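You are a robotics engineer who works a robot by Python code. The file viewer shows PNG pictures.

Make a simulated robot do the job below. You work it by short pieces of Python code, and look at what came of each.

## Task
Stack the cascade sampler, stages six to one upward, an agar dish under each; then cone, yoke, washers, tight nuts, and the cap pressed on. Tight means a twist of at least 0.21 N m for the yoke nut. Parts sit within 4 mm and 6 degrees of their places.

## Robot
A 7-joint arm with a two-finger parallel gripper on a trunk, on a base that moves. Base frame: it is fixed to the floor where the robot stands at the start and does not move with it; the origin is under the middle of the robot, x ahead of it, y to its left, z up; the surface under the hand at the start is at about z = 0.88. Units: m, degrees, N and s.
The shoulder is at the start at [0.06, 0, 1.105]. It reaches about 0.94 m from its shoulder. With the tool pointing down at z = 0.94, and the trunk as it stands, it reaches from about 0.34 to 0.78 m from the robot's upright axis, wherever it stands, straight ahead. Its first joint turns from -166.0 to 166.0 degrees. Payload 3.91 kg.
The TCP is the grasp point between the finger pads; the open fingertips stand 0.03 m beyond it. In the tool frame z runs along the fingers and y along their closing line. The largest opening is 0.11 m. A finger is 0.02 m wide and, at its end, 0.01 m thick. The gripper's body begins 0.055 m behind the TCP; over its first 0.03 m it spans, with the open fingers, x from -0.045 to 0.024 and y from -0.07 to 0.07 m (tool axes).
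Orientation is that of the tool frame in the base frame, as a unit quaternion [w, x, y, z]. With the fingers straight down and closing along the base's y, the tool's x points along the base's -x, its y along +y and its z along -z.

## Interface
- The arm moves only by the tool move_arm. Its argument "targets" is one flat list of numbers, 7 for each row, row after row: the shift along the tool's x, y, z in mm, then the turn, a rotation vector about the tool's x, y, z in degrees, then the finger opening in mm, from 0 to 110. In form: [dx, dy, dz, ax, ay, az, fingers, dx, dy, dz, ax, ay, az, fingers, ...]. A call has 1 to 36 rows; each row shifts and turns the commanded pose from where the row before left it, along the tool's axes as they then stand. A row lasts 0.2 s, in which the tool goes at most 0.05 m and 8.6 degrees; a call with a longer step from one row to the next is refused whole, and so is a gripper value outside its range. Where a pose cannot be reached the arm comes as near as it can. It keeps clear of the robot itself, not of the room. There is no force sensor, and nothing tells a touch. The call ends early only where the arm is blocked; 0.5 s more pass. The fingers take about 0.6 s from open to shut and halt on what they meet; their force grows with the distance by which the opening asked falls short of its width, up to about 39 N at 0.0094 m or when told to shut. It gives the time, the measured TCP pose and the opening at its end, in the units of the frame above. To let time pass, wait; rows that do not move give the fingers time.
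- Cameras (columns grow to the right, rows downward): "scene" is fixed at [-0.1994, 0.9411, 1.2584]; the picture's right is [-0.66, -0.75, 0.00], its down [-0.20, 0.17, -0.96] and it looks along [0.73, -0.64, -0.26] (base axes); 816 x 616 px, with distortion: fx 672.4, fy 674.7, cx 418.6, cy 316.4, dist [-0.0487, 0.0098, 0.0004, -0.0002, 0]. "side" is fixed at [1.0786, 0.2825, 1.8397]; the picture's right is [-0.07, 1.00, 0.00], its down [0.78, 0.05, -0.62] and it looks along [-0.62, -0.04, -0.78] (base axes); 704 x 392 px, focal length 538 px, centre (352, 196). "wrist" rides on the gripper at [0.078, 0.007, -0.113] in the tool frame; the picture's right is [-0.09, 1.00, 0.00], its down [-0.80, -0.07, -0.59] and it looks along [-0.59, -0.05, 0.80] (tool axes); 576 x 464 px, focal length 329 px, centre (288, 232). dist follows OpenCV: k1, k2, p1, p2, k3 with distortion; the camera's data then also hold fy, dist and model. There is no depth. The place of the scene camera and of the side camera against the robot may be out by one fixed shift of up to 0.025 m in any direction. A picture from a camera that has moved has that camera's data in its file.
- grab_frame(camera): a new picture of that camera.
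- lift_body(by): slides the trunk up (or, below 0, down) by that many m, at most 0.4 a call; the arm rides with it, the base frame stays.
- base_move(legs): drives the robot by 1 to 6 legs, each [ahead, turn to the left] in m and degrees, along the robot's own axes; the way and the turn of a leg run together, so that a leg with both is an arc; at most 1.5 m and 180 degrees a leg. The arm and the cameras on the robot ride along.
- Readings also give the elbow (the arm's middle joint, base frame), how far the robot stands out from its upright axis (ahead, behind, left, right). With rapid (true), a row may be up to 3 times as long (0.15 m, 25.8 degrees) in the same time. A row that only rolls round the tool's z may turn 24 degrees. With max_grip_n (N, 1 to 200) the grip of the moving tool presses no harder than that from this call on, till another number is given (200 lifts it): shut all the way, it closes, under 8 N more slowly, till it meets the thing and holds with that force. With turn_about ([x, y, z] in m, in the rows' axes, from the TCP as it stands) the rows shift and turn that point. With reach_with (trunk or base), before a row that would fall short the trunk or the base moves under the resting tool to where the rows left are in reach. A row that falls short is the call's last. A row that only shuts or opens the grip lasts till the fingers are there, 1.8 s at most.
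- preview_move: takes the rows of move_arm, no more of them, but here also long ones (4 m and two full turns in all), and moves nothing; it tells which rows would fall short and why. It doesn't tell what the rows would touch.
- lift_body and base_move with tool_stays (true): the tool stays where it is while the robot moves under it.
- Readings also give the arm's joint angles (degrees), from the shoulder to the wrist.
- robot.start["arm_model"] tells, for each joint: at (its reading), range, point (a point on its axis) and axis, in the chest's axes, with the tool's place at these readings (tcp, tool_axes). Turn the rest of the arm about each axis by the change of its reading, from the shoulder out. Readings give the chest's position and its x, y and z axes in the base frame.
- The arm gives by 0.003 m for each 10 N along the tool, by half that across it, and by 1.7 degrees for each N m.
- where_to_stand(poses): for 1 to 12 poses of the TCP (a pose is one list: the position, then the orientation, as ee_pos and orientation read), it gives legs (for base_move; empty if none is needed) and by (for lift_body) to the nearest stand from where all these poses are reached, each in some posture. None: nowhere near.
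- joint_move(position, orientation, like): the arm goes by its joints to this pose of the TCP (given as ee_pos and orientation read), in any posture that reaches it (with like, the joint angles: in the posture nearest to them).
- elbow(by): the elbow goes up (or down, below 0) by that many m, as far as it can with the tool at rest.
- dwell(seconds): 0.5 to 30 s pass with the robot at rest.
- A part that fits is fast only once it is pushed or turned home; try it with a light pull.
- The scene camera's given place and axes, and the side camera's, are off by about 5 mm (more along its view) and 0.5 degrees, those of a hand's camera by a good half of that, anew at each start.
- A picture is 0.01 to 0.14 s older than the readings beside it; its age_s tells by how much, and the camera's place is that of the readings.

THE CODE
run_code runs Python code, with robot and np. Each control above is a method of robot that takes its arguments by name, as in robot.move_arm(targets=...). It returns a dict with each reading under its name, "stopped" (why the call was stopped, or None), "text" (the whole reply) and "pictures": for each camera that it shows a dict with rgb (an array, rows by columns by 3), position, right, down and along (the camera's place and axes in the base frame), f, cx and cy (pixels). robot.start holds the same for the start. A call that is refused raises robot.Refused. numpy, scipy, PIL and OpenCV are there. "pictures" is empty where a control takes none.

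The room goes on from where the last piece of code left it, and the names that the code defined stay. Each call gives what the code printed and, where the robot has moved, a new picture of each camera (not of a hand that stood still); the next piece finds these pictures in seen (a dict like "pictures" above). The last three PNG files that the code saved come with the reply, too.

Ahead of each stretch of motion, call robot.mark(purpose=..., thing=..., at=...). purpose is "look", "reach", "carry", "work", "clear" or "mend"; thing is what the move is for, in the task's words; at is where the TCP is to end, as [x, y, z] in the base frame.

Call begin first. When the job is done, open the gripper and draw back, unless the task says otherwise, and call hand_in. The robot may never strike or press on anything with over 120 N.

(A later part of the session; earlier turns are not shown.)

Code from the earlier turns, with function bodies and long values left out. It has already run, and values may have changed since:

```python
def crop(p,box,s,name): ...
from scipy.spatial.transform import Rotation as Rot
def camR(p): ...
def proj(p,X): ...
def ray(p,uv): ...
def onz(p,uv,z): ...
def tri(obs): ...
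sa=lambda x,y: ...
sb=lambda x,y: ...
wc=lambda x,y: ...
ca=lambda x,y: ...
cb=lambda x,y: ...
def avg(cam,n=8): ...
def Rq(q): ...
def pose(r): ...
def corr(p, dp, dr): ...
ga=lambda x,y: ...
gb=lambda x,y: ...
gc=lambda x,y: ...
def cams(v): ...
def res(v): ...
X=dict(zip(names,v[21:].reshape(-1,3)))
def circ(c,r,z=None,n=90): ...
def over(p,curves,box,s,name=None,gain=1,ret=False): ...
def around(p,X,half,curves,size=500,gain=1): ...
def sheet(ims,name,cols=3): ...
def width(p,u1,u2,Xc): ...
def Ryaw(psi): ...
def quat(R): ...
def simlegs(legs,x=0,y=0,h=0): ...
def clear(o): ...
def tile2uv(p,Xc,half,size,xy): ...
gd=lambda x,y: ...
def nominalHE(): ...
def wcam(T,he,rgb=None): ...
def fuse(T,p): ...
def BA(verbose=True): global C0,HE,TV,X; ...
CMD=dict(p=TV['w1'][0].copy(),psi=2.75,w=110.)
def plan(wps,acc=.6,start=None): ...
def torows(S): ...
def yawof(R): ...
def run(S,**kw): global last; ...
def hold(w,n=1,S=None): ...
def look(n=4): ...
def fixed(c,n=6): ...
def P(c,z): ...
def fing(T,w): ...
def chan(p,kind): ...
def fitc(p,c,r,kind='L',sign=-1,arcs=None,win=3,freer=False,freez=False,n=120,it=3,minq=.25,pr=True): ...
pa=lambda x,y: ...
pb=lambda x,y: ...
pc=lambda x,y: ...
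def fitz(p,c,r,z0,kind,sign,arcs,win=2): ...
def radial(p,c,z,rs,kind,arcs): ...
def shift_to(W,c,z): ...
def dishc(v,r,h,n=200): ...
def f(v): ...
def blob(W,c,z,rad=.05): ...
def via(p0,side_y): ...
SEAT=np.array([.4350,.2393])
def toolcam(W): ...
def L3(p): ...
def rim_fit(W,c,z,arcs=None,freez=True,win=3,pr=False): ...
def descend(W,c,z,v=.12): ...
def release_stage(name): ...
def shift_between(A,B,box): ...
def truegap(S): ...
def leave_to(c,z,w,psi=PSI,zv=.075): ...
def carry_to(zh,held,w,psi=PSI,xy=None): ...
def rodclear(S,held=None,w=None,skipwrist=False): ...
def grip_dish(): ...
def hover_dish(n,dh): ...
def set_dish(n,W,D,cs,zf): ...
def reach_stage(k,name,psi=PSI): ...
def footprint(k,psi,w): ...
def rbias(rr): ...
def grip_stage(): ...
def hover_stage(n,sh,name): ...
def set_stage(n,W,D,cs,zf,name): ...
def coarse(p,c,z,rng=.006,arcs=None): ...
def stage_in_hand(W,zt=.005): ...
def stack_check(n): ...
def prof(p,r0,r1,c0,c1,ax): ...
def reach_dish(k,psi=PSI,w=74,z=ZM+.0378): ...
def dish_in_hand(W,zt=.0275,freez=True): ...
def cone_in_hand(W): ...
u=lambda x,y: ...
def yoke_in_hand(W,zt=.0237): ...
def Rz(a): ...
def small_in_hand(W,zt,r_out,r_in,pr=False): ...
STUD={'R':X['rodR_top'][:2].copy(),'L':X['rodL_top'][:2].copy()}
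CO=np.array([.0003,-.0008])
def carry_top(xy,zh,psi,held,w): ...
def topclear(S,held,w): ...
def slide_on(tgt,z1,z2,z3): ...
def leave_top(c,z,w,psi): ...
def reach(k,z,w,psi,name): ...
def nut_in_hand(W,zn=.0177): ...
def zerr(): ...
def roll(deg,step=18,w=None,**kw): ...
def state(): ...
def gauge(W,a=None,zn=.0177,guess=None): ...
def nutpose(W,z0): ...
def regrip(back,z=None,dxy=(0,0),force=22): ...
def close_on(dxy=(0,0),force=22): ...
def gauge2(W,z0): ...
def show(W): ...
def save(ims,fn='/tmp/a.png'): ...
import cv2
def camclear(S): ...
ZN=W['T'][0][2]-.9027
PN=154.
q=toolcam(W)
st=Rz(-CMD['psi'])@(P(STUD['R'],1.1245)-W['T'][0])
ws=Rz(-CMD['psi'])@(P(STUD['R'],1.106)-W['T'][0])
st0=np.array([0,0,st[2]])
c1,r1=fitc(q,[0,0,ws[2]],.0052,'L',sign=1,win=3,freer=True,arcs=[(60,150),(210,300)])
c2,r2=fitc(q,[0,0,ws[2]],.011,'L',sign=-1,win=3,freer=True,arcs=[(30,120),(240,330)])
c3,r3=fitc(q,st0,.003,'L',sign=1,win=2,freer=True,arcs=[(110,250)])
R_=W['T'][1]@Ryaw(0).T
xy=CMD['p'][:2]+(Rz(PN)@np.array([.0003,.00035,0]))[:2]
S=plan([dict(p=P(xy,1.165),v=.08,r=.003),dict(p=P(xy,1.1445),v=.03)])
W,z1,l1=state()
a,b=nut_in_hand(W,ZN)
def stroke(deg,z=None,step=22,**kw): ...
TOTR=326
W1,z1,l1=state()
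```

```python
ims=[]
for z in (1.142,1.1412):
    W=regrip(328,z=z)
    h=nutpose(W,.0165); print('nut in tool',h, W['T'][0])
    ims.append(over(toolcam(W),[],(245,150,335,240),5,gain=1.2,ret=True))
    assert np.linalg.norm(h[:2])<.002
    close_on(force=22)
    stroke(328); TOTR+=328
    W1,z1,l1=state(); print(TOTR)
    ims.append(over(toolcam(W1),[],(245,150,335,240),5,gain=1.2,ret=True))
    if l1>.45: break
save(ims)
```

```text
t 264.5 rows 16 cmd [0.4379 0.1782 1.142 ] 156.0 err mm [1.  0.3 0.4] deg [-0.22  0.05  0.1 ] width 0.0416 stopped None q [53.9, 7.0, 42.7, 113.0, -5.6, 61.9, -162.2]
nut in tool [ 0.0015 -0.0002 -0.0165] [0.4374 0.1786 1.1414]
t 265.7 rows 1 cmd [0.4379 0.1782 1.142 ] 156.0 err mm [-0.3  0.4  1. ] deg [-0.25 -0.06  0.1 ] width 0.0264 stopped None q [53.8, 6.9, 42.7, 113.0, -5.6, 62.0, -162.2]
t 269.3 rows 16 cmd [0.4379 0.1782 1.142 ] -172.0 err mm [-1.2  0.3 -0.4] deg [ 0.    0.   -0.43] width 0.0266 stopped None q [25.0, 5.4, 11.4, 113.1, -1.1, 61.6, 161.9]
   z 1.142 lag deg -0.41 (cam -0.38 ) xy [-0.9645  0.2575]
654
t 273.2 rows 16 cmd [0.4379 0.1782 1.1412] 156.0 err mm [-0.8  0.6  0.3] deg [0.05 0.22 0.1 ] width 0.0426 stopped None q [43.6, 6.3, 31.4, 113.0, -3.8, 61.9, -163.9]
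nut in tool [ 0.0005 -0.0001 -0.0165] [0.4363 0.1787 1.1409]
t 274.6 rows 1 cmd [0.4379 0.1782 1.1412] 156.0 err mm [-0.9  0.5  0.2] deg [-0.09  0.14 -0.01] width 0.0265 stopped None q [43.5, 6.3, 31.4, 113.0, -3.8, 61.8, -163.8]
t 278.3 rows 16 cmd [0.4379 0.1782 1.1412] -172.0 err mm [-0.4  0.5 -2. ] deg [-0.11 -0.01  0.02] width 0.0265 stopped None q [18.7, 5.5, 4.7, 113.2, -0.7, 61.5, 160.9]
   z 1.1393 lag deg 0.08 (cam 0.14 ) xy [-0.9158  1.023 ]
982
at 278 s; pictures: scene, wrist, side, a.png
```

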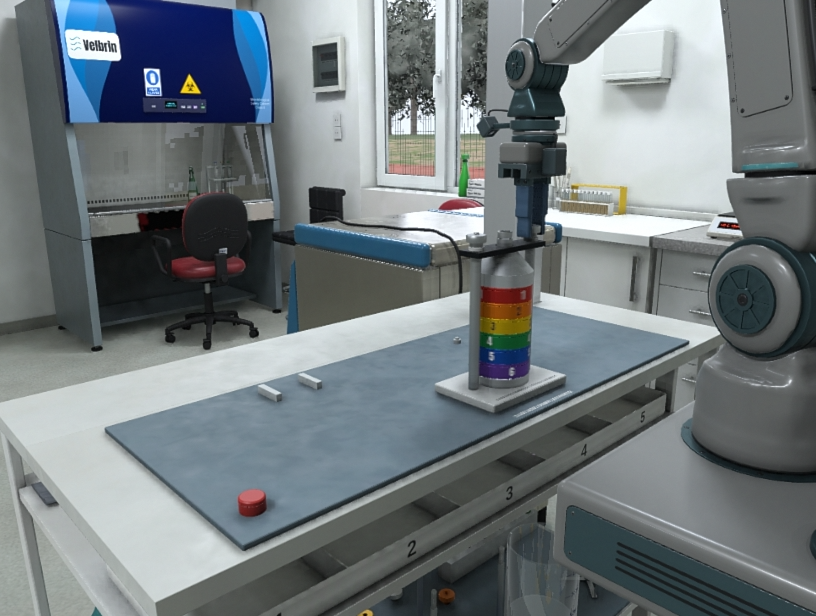

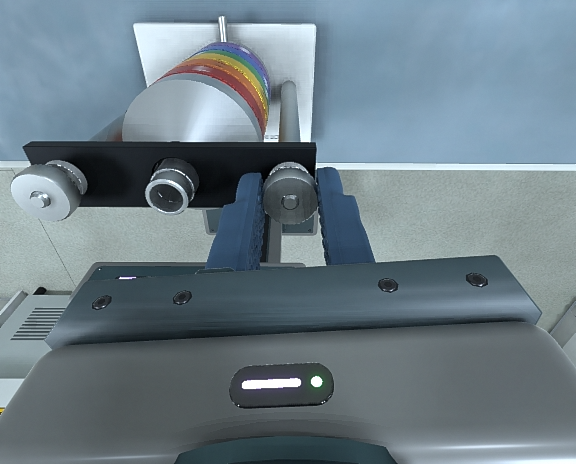

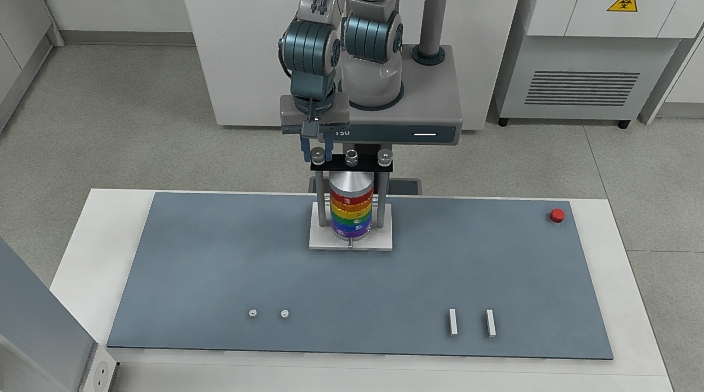

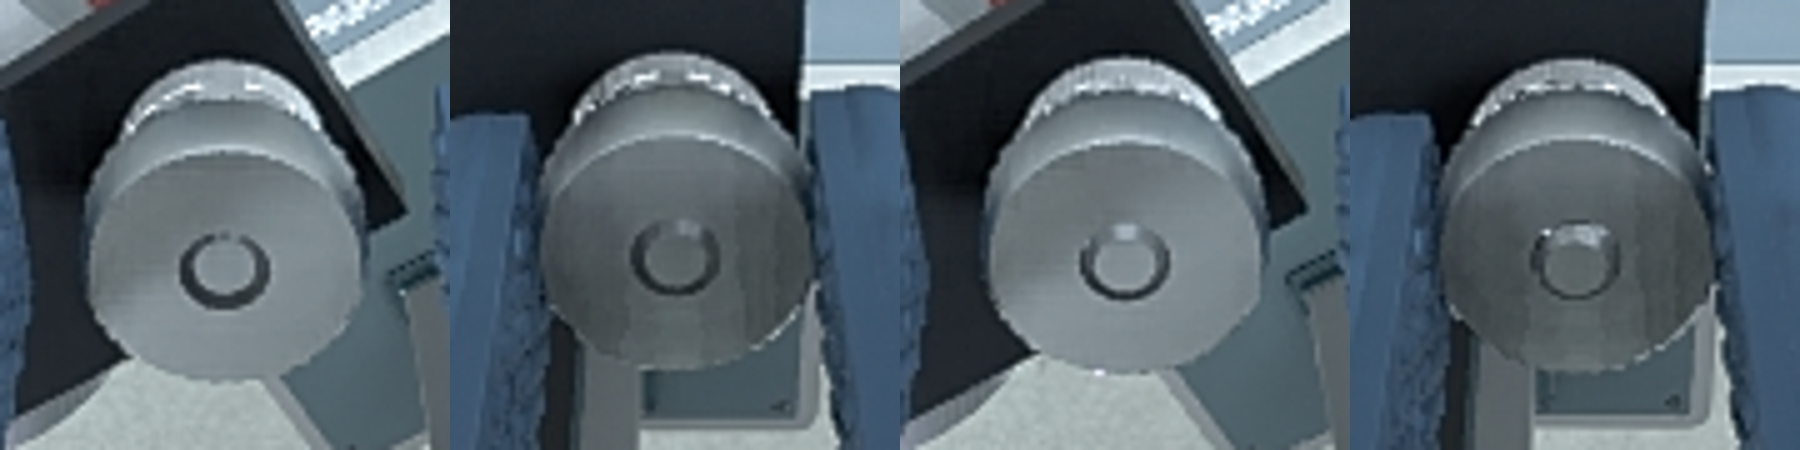

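```python
ims=[]
W=regrip(328,z=1.140)
h=nutpose(W,.0165); print('nut in tool',h, W['T'][0]); assert np.linalg.norm(h[:2])<.002
ims.append(over(toolcam(W),[],(245,150,335,240),5,gain=1.2,ret=True))
close_on(force=22)
stroke(328); TOTR+=328
W1,z1,l1=state(); print(TOTR)
ims.append(over(toolcam(W1),[],(245,150,335,240),5,gain=1.2,ret=True))
ims.append(over(toolcam(W1),[],(5,150,95,240),5,gain=1.2,ret=True))
Sc=fixed('scene',16)
ims.append(around(Sc,P(STUD['R'],1.112),.025,[],size=450))
save(ims)
```

```text
t 282.2 rows 16 cmd [0.4379 0.1782 1.14  ] 156.0 err mm [0.6 1.  0.9] deg [0.  0.  0.1] width 0.0427 stopped None q [44.3, 6.3, 32.2, 113.1, -3.9, 61.7, -163.8]
nut in tool [ 0.0011  0.0008 -0.0165] [0.4371 0.1794 1.1403]
t 283.4 rows 1 cmd [0.4379 0.1782 1.14  ] 156.0 err mm [0.2 0.8 1. ] deg [-0.11  0.02  0.1 ] width 0.0268 stopped None q [44.2, 6.3, 32.1, 113.1, -3.9, 61.6, -163.9]
t 287.5 rows 16 cmd [0.4379 0.1782 1.14  ] -172.0 err mm [-1.1  1.4 -1.7] deg [-0.11 -0.01 -0.2 ] width 0.0265 stopped None q [19.0, 5.4, 5.0, 113.3, -0.6, 61.3, 161.1]
   z 1.1383 lag deg -0.21 (cam -0.21 ) xy [-1.4779  1.1599]
1310
at 288 s; pictures: scene, wrist, side, a.png
```

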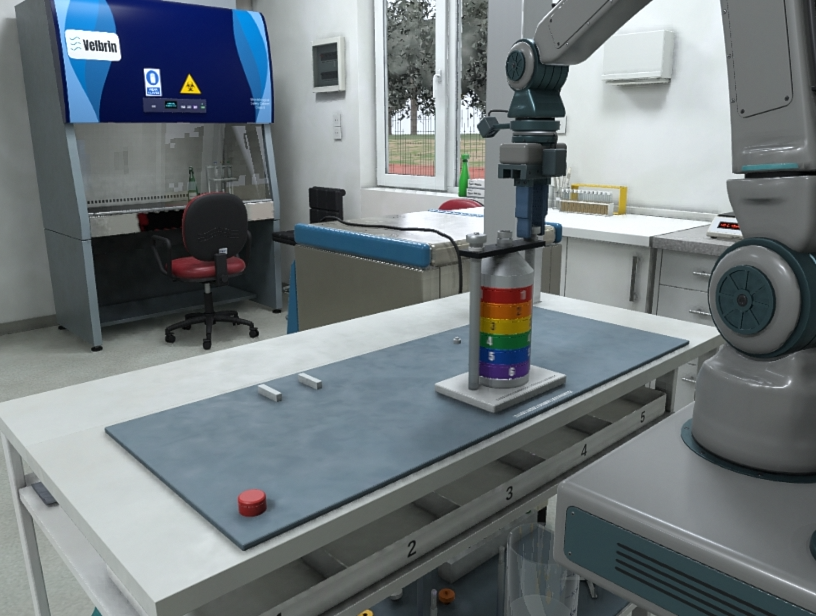

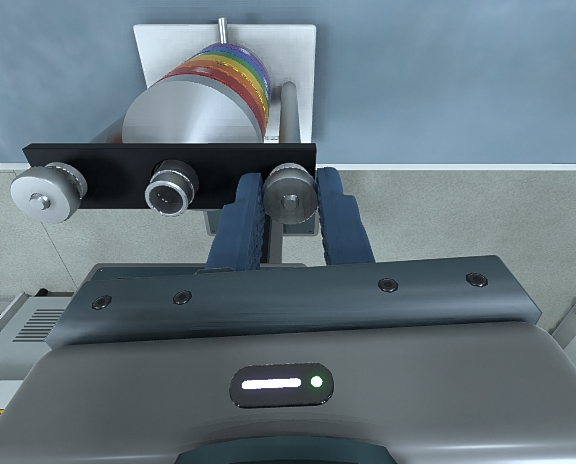

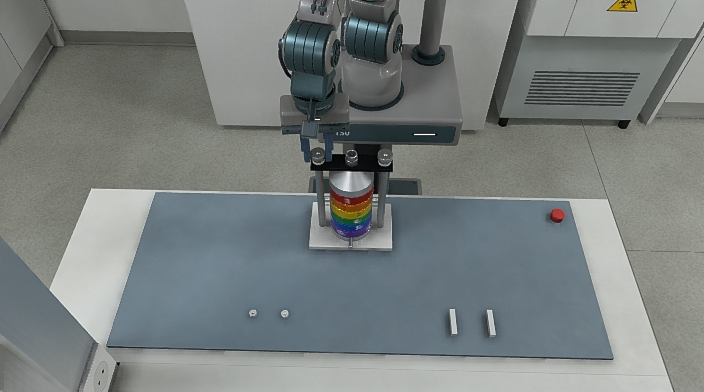

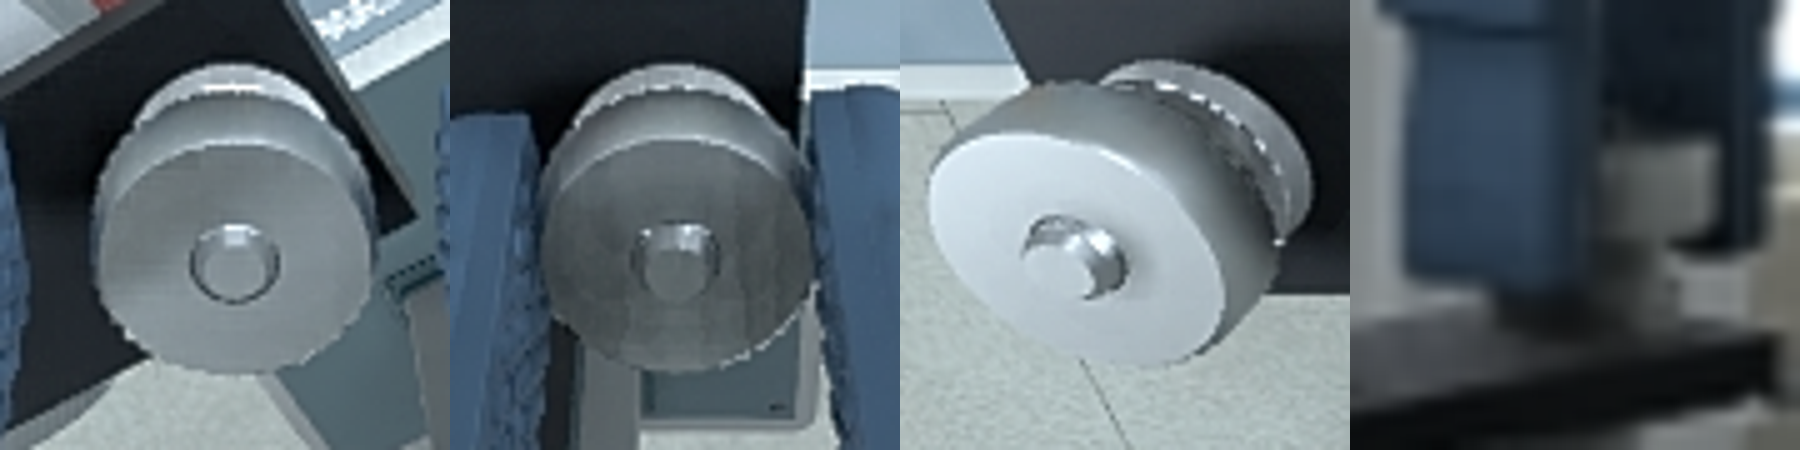

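```python
W=regrip(328,z=1.1392)
h=nutpose(W,.0165); print('nut in tool',h, W['T'][0]); assert np.linalg.norm(h[:2])<.002
Sref=fixed('scene',8)
close_on(force=39)
W0,z0,l0=state()
hits=0; ims=[over(toolcam(W0),[],(245,150,335,240),5,gain=1.2,ret=True)]
for dg in (66,22,22,22,22,22):
    roll(dg,step=22); TOTR+=dg
    W1,z1,l1=state(); print(TOTR)
    if l1>.55: break
ims.append(over(toolcam(W1),[],(245,150,335,240),5,gain=1.2,ret=True))
Sc=fixed('scene',16)
ims.append(around(Sc,P(STUD['R'],1.112),.025,[],size=450))
d=np.abs(Sc['rgb'].astype(float)-Sref['rgb'].astype(float)).mean(2)
ims.append(np.dstack([cv2.resize(np.clip(d[215:425,420:590]*8,0,255).astype(np.uint8),None,fx=2.1,fy=2.1,interpolation=cv2.INTER_NEAREST)]*3))
save(ims)
```

```text
t 291.8 rows 16 cmd [0.4379 0.1782 1.1392] 156.0 err mm [0.7 0.6 0.5] deg [ 0.09 -0.14  0.1 ] width 0.0422 stopped None q [44.8, 6.4, 32.6, 113.2, -3.9, 61.4, -163.8]
nut in tool [ 0.0004  0.     -0.0165] [0.438  0.1788 1.1395]
t 292.4 rows 1 cmd [0.4379 0.1782 1.1392] 156.0 err mm [0.7 0.5 0.5] deg [ 0.09 -0.14  0.1 ] width 0.0267 stopped None q [44.8, 6.4, 32.6, 113.2, -3.9, 61.4, -163.7]
   z 1.1395 lag deg 0.03 (cam -0.03 ) xy [0.1548 0.5059]
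t 293.6 rows 4 cmd [0.4379 0.1782 1.1392] 90.0 err mm [0.7 0.5 0.3] deg [ 0.    0.16 -0.08] width 0.0262 stopped None q [39.0, 6.0, 26.4, 113.2, -3.1, 61.4, -98.5]
   z 1.1392 lag deg -0.12 (cam -0.16 ) xy [-0.4451  0.9975]
1376
t 294.2 rows 1 cmd [0.4379 0.1782 1.1392] 68.0 err mm [0.7 0.5 0.2] deg [0.   0.   0.08] width 0.0262 stopped None q [37.1, 6.0, 24.4, 113.2, -2.8, 61.4, -76.9]
   z 1.1393 lag deg 0.09 (cam 0.1 ) xy [-0.4233  0.2501]
1398
t 294.9 rows 1 cmd [0.4379 0.1782 1.1392] 46.0 err mm [0.7 0.5 0.2] deg [0.   0.   0.16] width 0.0262 stopped None q [35.4, 5.9, 22.5, 113.2, -2.6, 61.4, -55.2]
   z 1.1388 lag deg 0.14 (cam 0.13 ) xy [0.7526 1.2296]
1420
t 295.4 rows 1 cmd [0.4379 0.1782 1.1392] 24.0 err mm [0.7 0.5 0.1] deg [0.   0.   0.01] width 0.0262 stopped None q [33.6, 5.8, 20.6, 113.2, -2.3, 61.3, -33.5]
   z 1.1393 lag deg 0.05 (cam 0.09 ) xy [0.744  0.9725]
1442
t 296.0 rows 1 cmd [0.4379 0.1782 1.1392] 2.0 err mm [0.7 0.5 0. ] deg [0.11 0.12 0.29] width 0.0262 stopped None q [31.9, 5.8, 18.7, 113.3, -2.1, 61.3, -11.8]
   z 1.1387 lag deg 0.28 (cam 0.26 ) xy [0.4044 0.4445]
1464
t 296.7 rows 1 cmd [0.4379 0.1782 1.1392] -20.0 err mm [0.7 0.5 0. ] deg [0.13 0.09 0.66] width 0.0262 stopped None q [30.2, 5.7, 16.9, 113.3, -1.9, 61.3, 9.5]
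   z 1.139 lag deg 0.67 (cam 0.67 ) xy [-0.2178  0.894 ]
1486
at 297 s; pictures: scene, wrist, side, a.png
```

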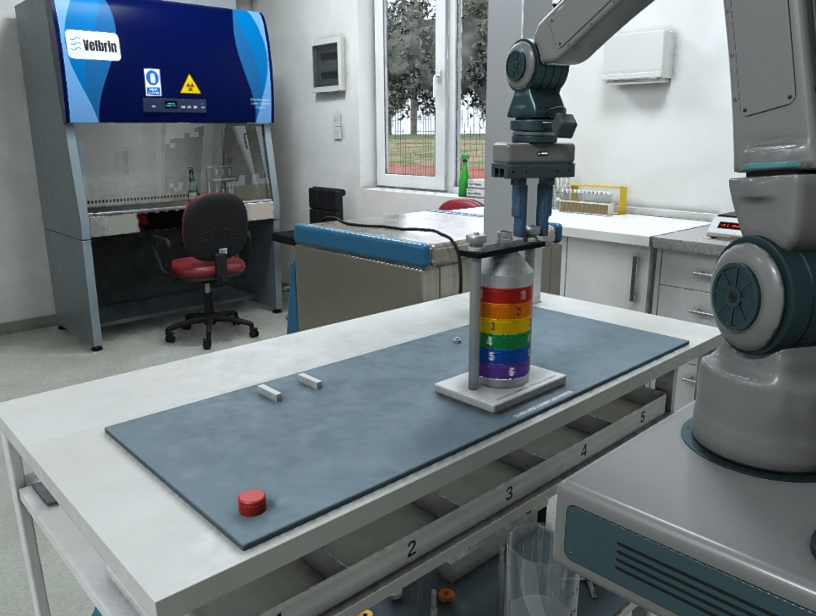

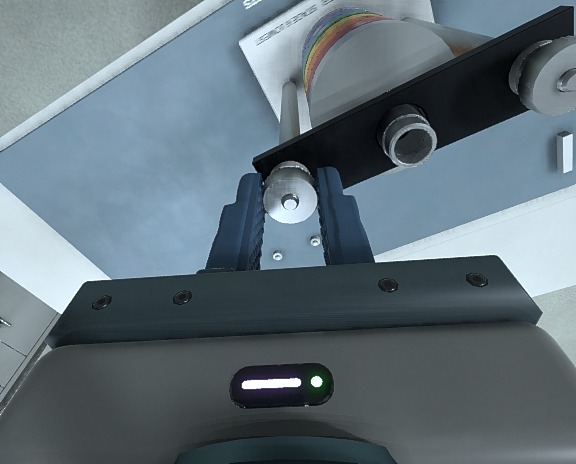

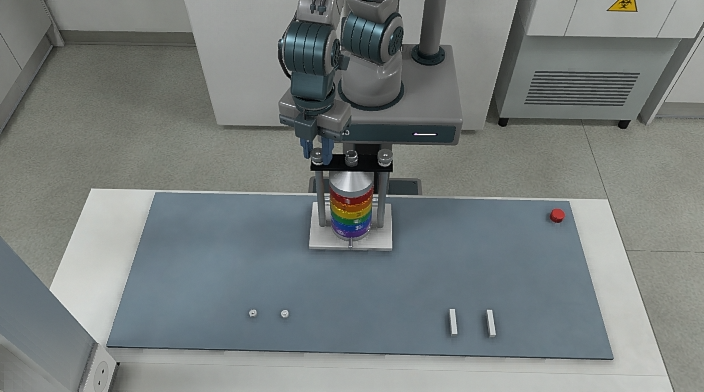

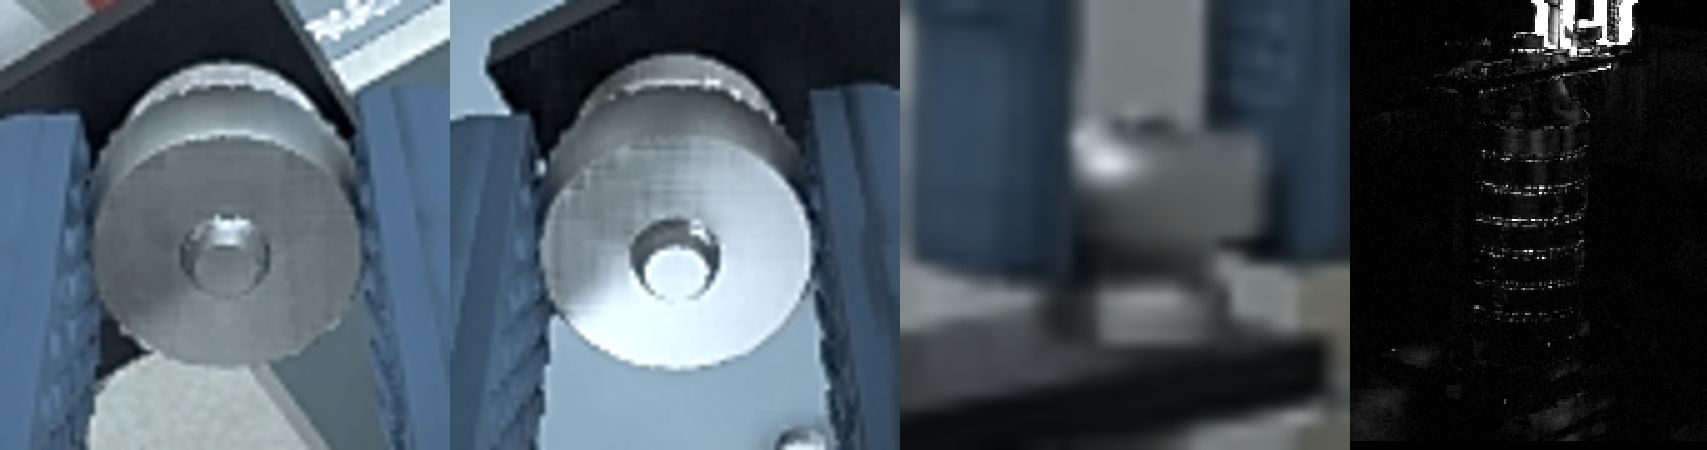

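```python
roll(14); TOTR+=14
W1,z1,l1=state()
Sc2=fixed('scene',16)
d=np.abs(Sc2['rgb'].astype(float)-Sc['rgb'].astype(float)).mean(2)
save([around(Sc2,P(SEAT,1.105),.085,[],size=700),np.dstack([cv2.resize(np.clip(d[215:425,420:590]*8,0,255).astype(np.uint8),None,fx=3.3,fy=3.3,interpolation=cv2.INTER_NEAREST)]*3),over(toolcam(W1),[],(245,150,335,240),6,gain=1.1,ret=True)])
```

```text
t 297.2 rows 1 cmd [0.4379 0.1782 1.1392] -34.0 err mm [0.  0.5 0.5] deg [-0.03 -0.11  1.01] width 0.0267 stopped None q [29.2, 5.7, 15.8, 113.3, -1.8, 61.3, 23.3]
   z 1.1389 lag deg 0.97 (cam 0.94 ) xy [0.2219 0.6408]
at 297 s; pictures: scene, wrist, side, a.png
```

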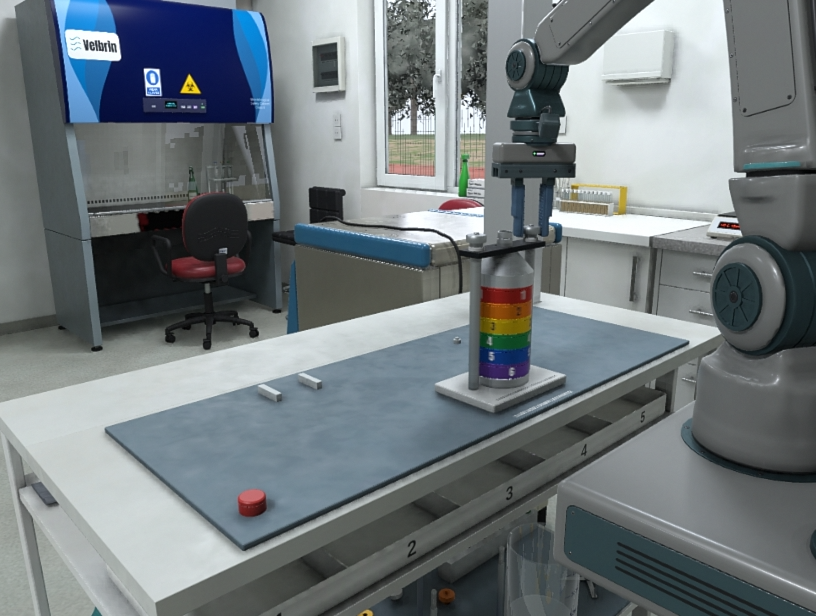

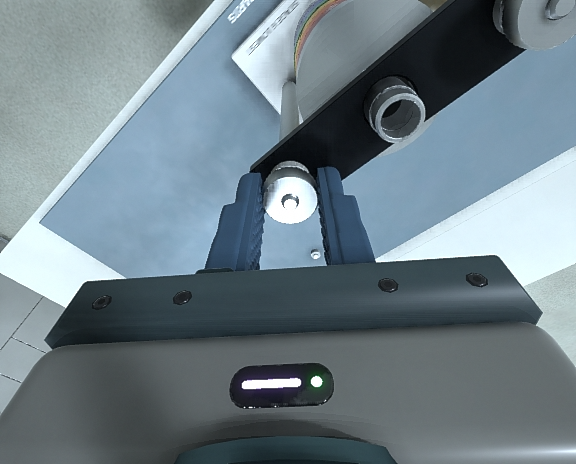

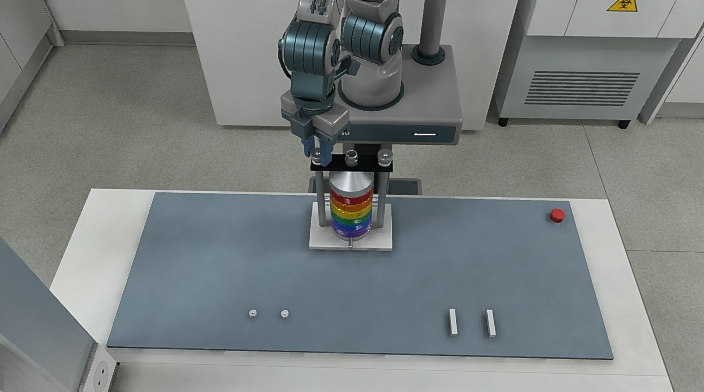

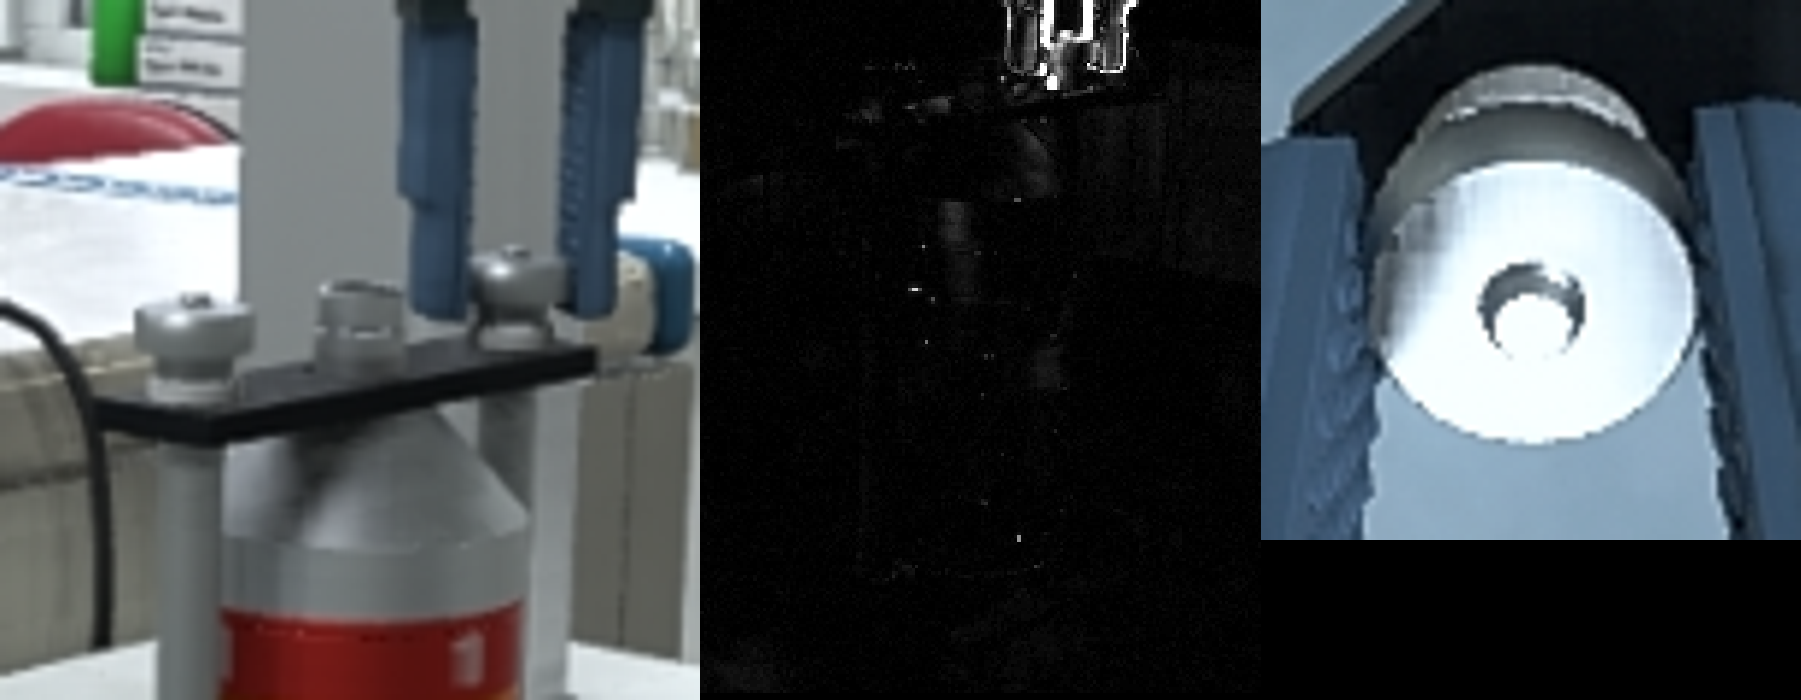

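```python
keep=dict(CMD); CMD['w']=42.
S=leave_top(X['cap'],.920,48,CMD['psi']); CMD.update(keep)
cc=camclear(S); print(len(S),cc); print(S[:,:3].round(3))
S=np.vstack([hold(42),S])
pv=robot.preview_move(targets=torows(S))['text']; print(pv)
assert cc>.02 and 'every row' in pv
robot.mark(purpose="reach",thing="cap",at=L3(P(X['cap'],.920)))
run(S); W=look(5); print(W['T'][0])
q=toolcam(W); ZC=W['T'][0][2]-.9034
a,ra=fitc(q,[0,0,-ZC],.012,'L',sign=0,win=5,freer=True)
save([over(q,[circ(a,ra),circ([0,0,-ZC],.014)],(225,130,355,260),6,gain=1.1,ret=True)])
```

```text
clear 0.0151 0.14
17 0.07767751867942356
[[0.438 0.178 1.15 ]
 [0.437 0.188 1.18 ]
 [0.431 0.233 1.182]
 [0.425 0.279 1.182]
 [0.419 0.325 1.176]
 [0.413 0.369 1.163]
 [0.407 0.412 1.147]
 [0.401 0.455 1.131]
 [0.396 0.498 1.116]
 [0.39  0.541 1.1  ]
 [0.384 0.584 1.084]
 [0.379 0.628 1.068]
 [0.374 0.664 1.041]
 [0.372 0.677 0.997]
 [0.372 0.677 0.954]
 [0.372 0.677 0.931]
 [0.372 0.677 0.92 ]]
every row is in reach
t 301.6 rows 18 cmd [0.3724 0.6767 0.92  ] -34.0 err mm [ 0.5  1.9 -0.1] deg [-0.1  -0.33 -0.3 ] width 0.0481 stopped None q [-28.3, 44.4, 29.5, 99.4, -30.0, 44.2, 109.7]
[0.3727 0.6776 0.9199]
fit [-0.0005 -0.001  -0.0165] r 0.01214 n 111 / 120 med px 0.20
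at 302 s; pictures: scene, wrist, side, a.png
```

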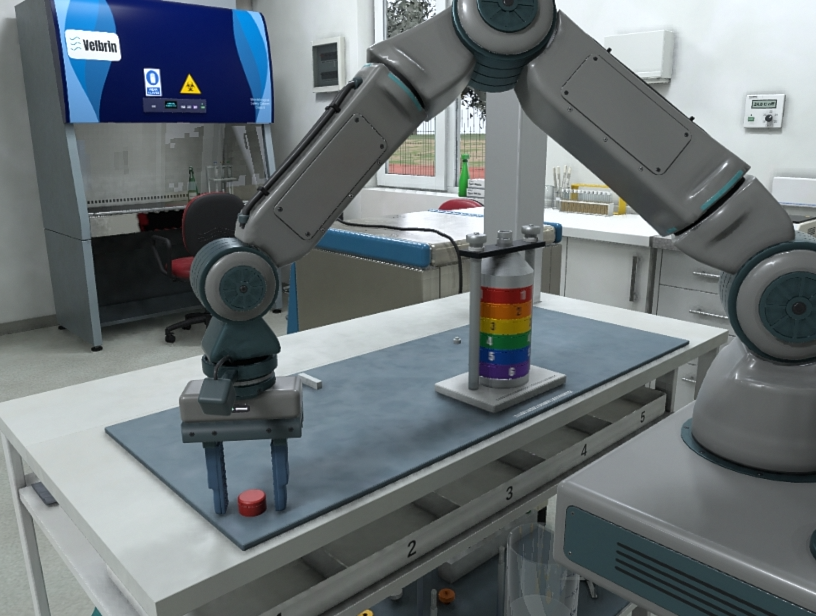

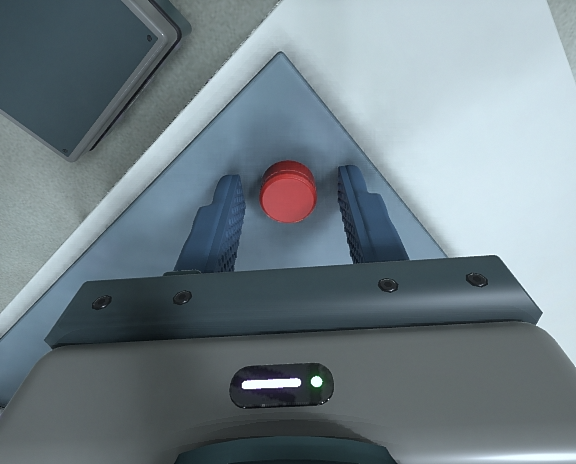

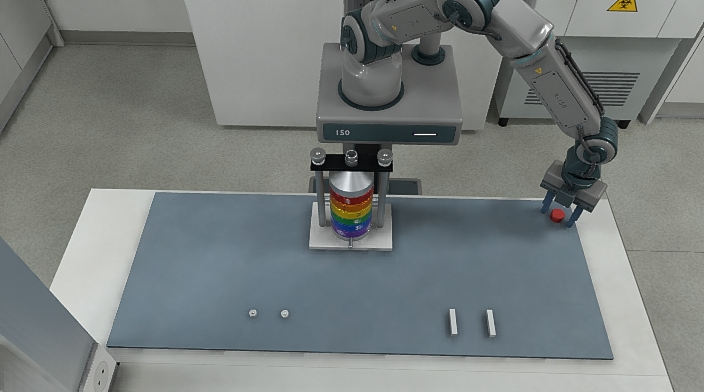

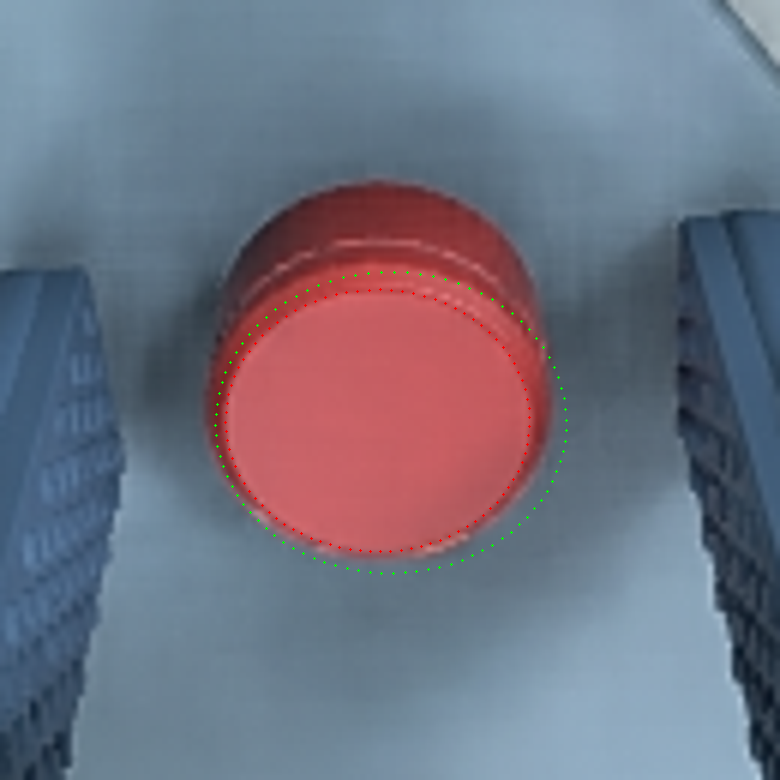

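```python
run(hold(0),max_grip_n=36)
W=look(5); print(W['T'][0]); q=toolcam(W); ZC=W['T'][0][2]-.9034
a,ra=fitc(q,[0,0,-ZC],.012,'L',sign=-1,win=3,freer=True)
Wcap0=W
save([over(q,[circ(a,ra),circ([0,0,-ZC],.014)],(225,130,355,260),6,gain=1.1,ret=True),around(fixed('scene',10),P(X['cap'],.897),.03,[],size=780)])
```

```text
t 302.1 rows 1 cmd [0.3724 0.6767 0.92  ] -34.0 err mm [ 0.7 -0.2 -0.5] deg [ 0.    0.   -0.08] width 0.0264 stopped None q [-28.0, 44.3, 29.7, 99.6, -29.8, 44.0, 109.4]
[0.3731 0.6767 0.9197]
fit [ 0.0007  0.0001 -0.0163] r 0.01228 n 82 / 120 med px 0.21
at 302 s; pictures: scene, wrist, side, a.png
```

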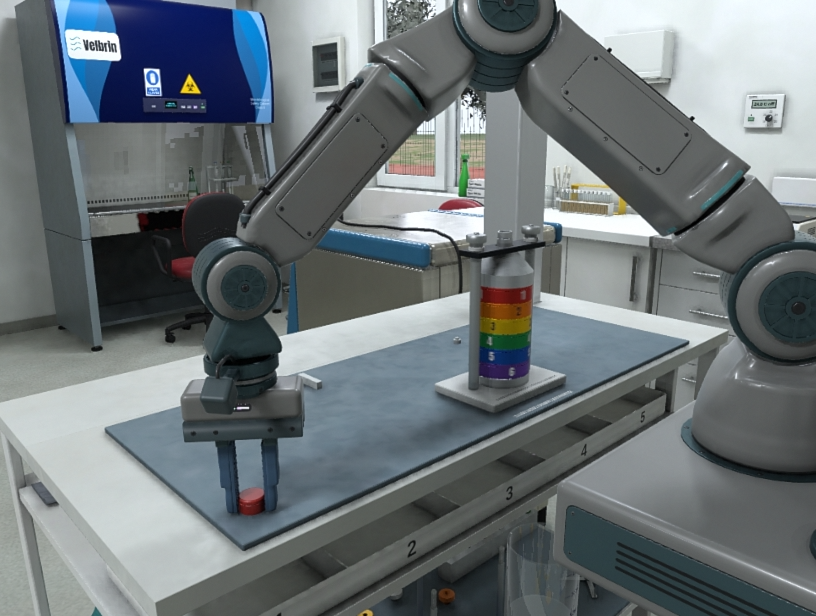

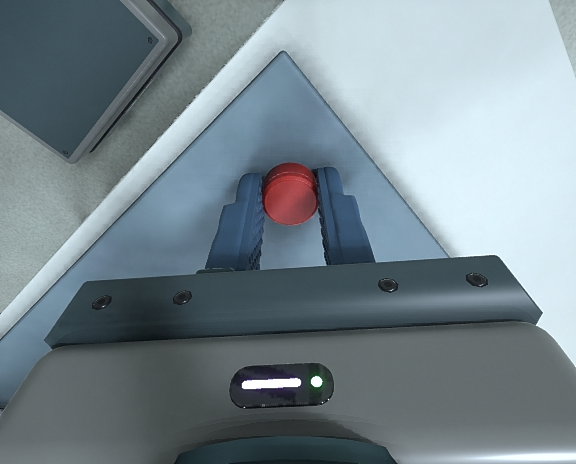

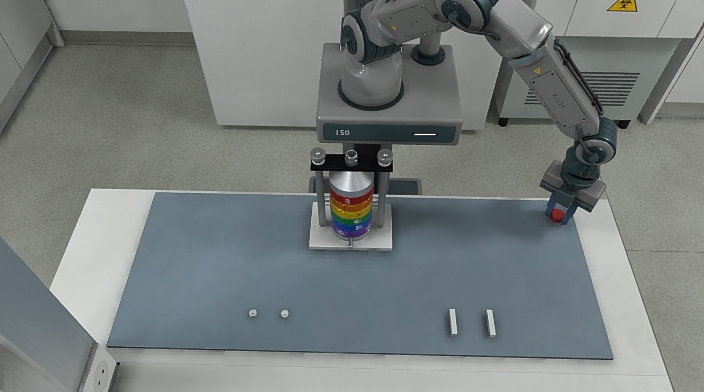

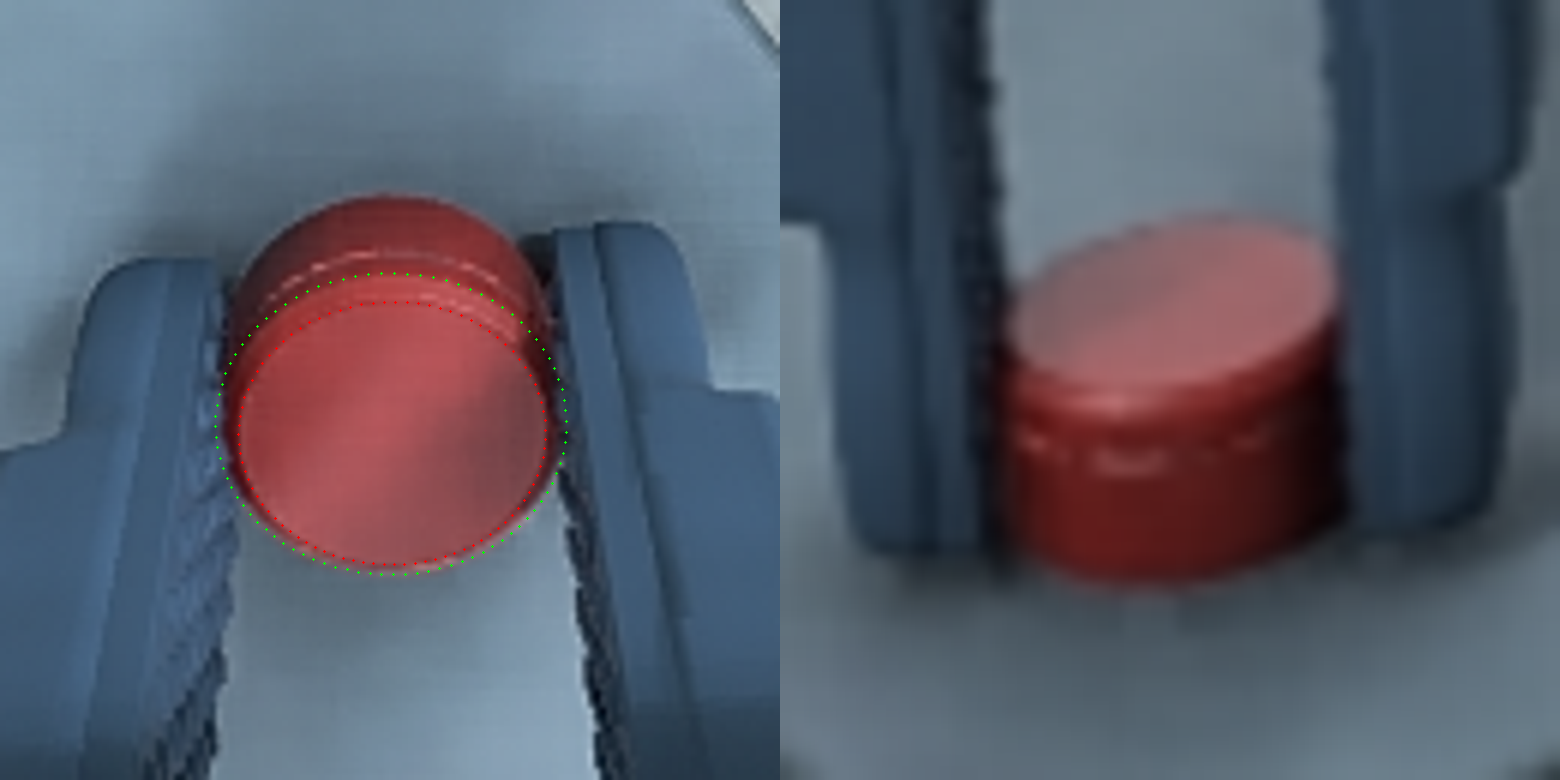

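```python
NECK=np.array([.4352,.2392]); PC=CMD['psi']
xy=NECK+CO-(Rz(PC)@a)[:2]
S=carry_top(xy,1.192,PC,(.014,.017,.035),.028)
cc=camclear(S); print(len(S),cc)
pv=robot.preview_move(targets=torows(S))['text']; print(pv)
assert cc>.02 and 'every row' in pv
robot.mark(purpose="carry",thing="cap",at=L3(P(NECK,1.141)))
run(S); W=look(8); print(W['T'][0]); q=toolcam(W)
a,ra=fitc(q,a,.012,'L',sign=-1,win=3,freer=True)
zn=1.1215-W['T'][0][2]
n1,r1=fitc(q,[0,0,zn],.008,'L',sign=1,win=4,freer=True,arcs=[(80,280)])
save([over(q,[circ(a,ra),circ(n1,r1),circ(n1,.0105),circ([0,0,zn],.001)],(235,110,345,240),7,gain=1.1,ret=True),around(fixed('scene',10),P(NECK,1.14),.05,[circ(P(NECK,1.1215),.0105)],size=900)])
```

```text
clear 0.0248
15 0.07327355515527749
every row is in reach
t 305.5 rows 15 cmd [0.4349 0.2388 1.192 ] -34.0 err mm [0.1 0.  0.6] deg [ 0.    0.   -0.08] width 0.0264 stopped None q [28.6, 1.5, 23.2, 109.1, -0.5, 69.6, 31.6]
[0.4343 0.2386 1.1921]
fit [ 0.0007 -0.     -0.0163] r 0.01216 n 112 / 120 med px 0.19
fit [ 0.001  -0.0004 -0.0706] r 0.00802 n 67 / 67 med px 0.09
at 305 s; pictures: scene, wrist, side, a.png
```

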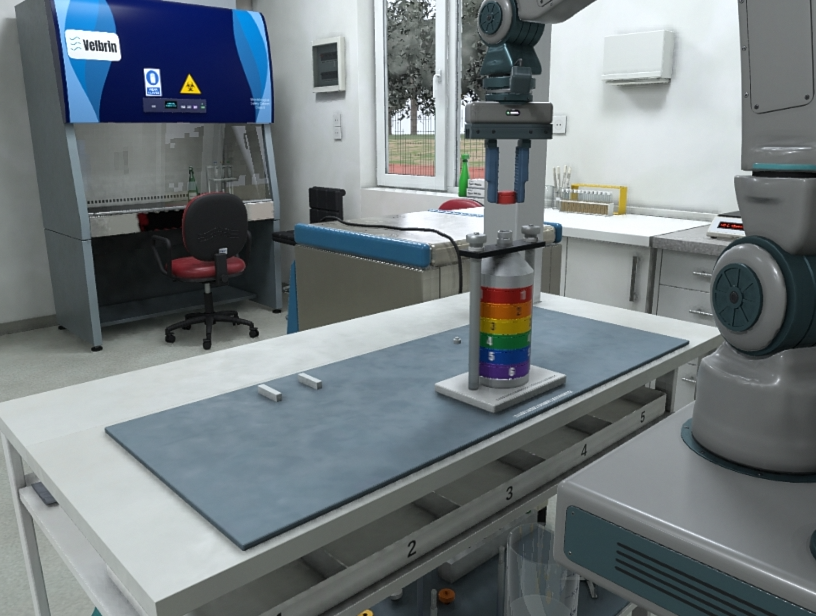

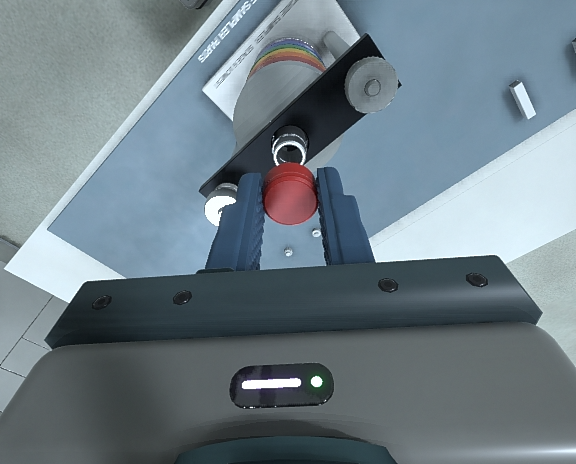

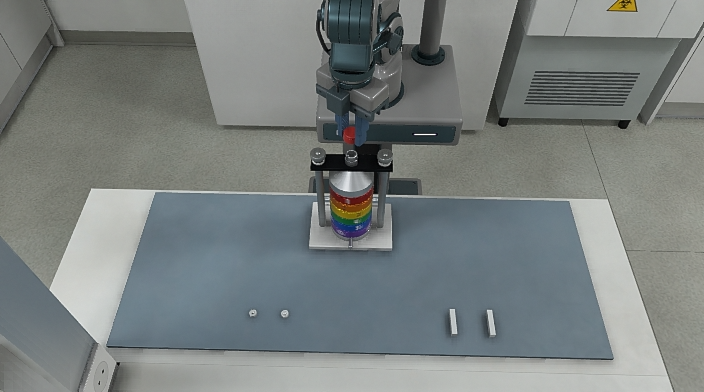

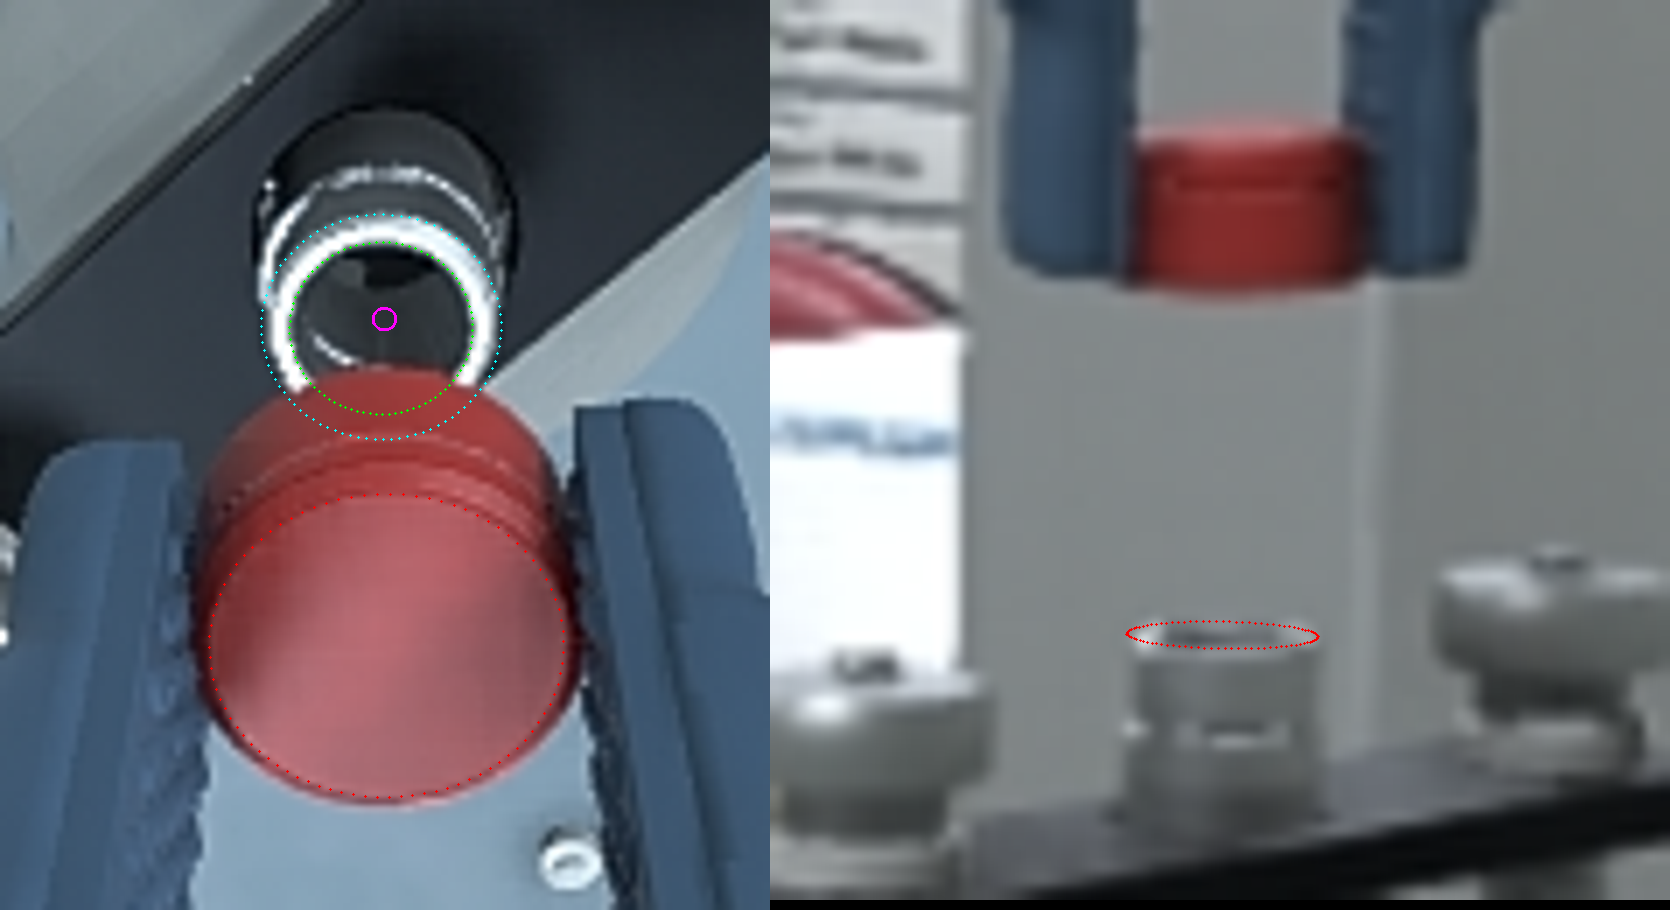

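```python
Sc=fixed('scene',10)
c_,r_=fitc(Sc,P(NECK,1.168),.0138,lambda a:a[...,0]-a[...,1],sign=-1,win=3,pr=False,arcs=[(20,60),(200,240)]) if False else (None,None)
u=proj(Sc,np.array([P(NECK,1.168),P(NECK,1.118)])); print('axis px',u)
row=Sc['rgb'][int(u[0,1])].astype(float); rr=np.clip(row[:,0]-row[:,1],0,60); xs=np.arange(490,525); print('cap centre px',(rr[xs]*(xs+.5)).sum()/rr[xs].sum())
xy=CMD['p'][:2]+(Rz(PC)@np.r_[(n1-a)[:2]*.8,0])[:2]
S=plan([dict(p=P(xy,1.162),v=.1,r=.003),dict(p=P(xy,1.1475),v=.03)])
run(S); W,z1,l1=state(); q=toolcam(W)
a2,ra=fitc(q,a,.012,'L',sign=-1,win=3,freer=True)
Sc=fixed('scene',12)
save([over(q,[circ(a,ra)],(235,130,345,240),7,gain=1.1,ret=True),around(Sc,P(NECK,1.12),.035,[circ(P(NECK,1.1215),.0105)],size=770)])
```

```text
axis px [[505.6937 197.5353]
 [504.6119 233.5927]]
cap centre px 506.56659939455096
t 306.7 rows 5 cmd [0.435  0.2384 1.1475] -34.0 err mm [-0.2  1.2  1.1] deg [ 0.08 -0.14 -0.19] width 0.0264 stopped None q [27.9, 3.7, 23.1, 114.2, -1.5, 62.4, 32.7]
   z 1.1479 lag deg -0.17 (cam -0.15 ) xy [-0.3076  1.0479]
fit [ 0.0007 -0.0001 -0.0163] r 0.01213 n 110 / 120 med px 0.20
at 307 s; pictures: scene, wrist, side, a.png
```

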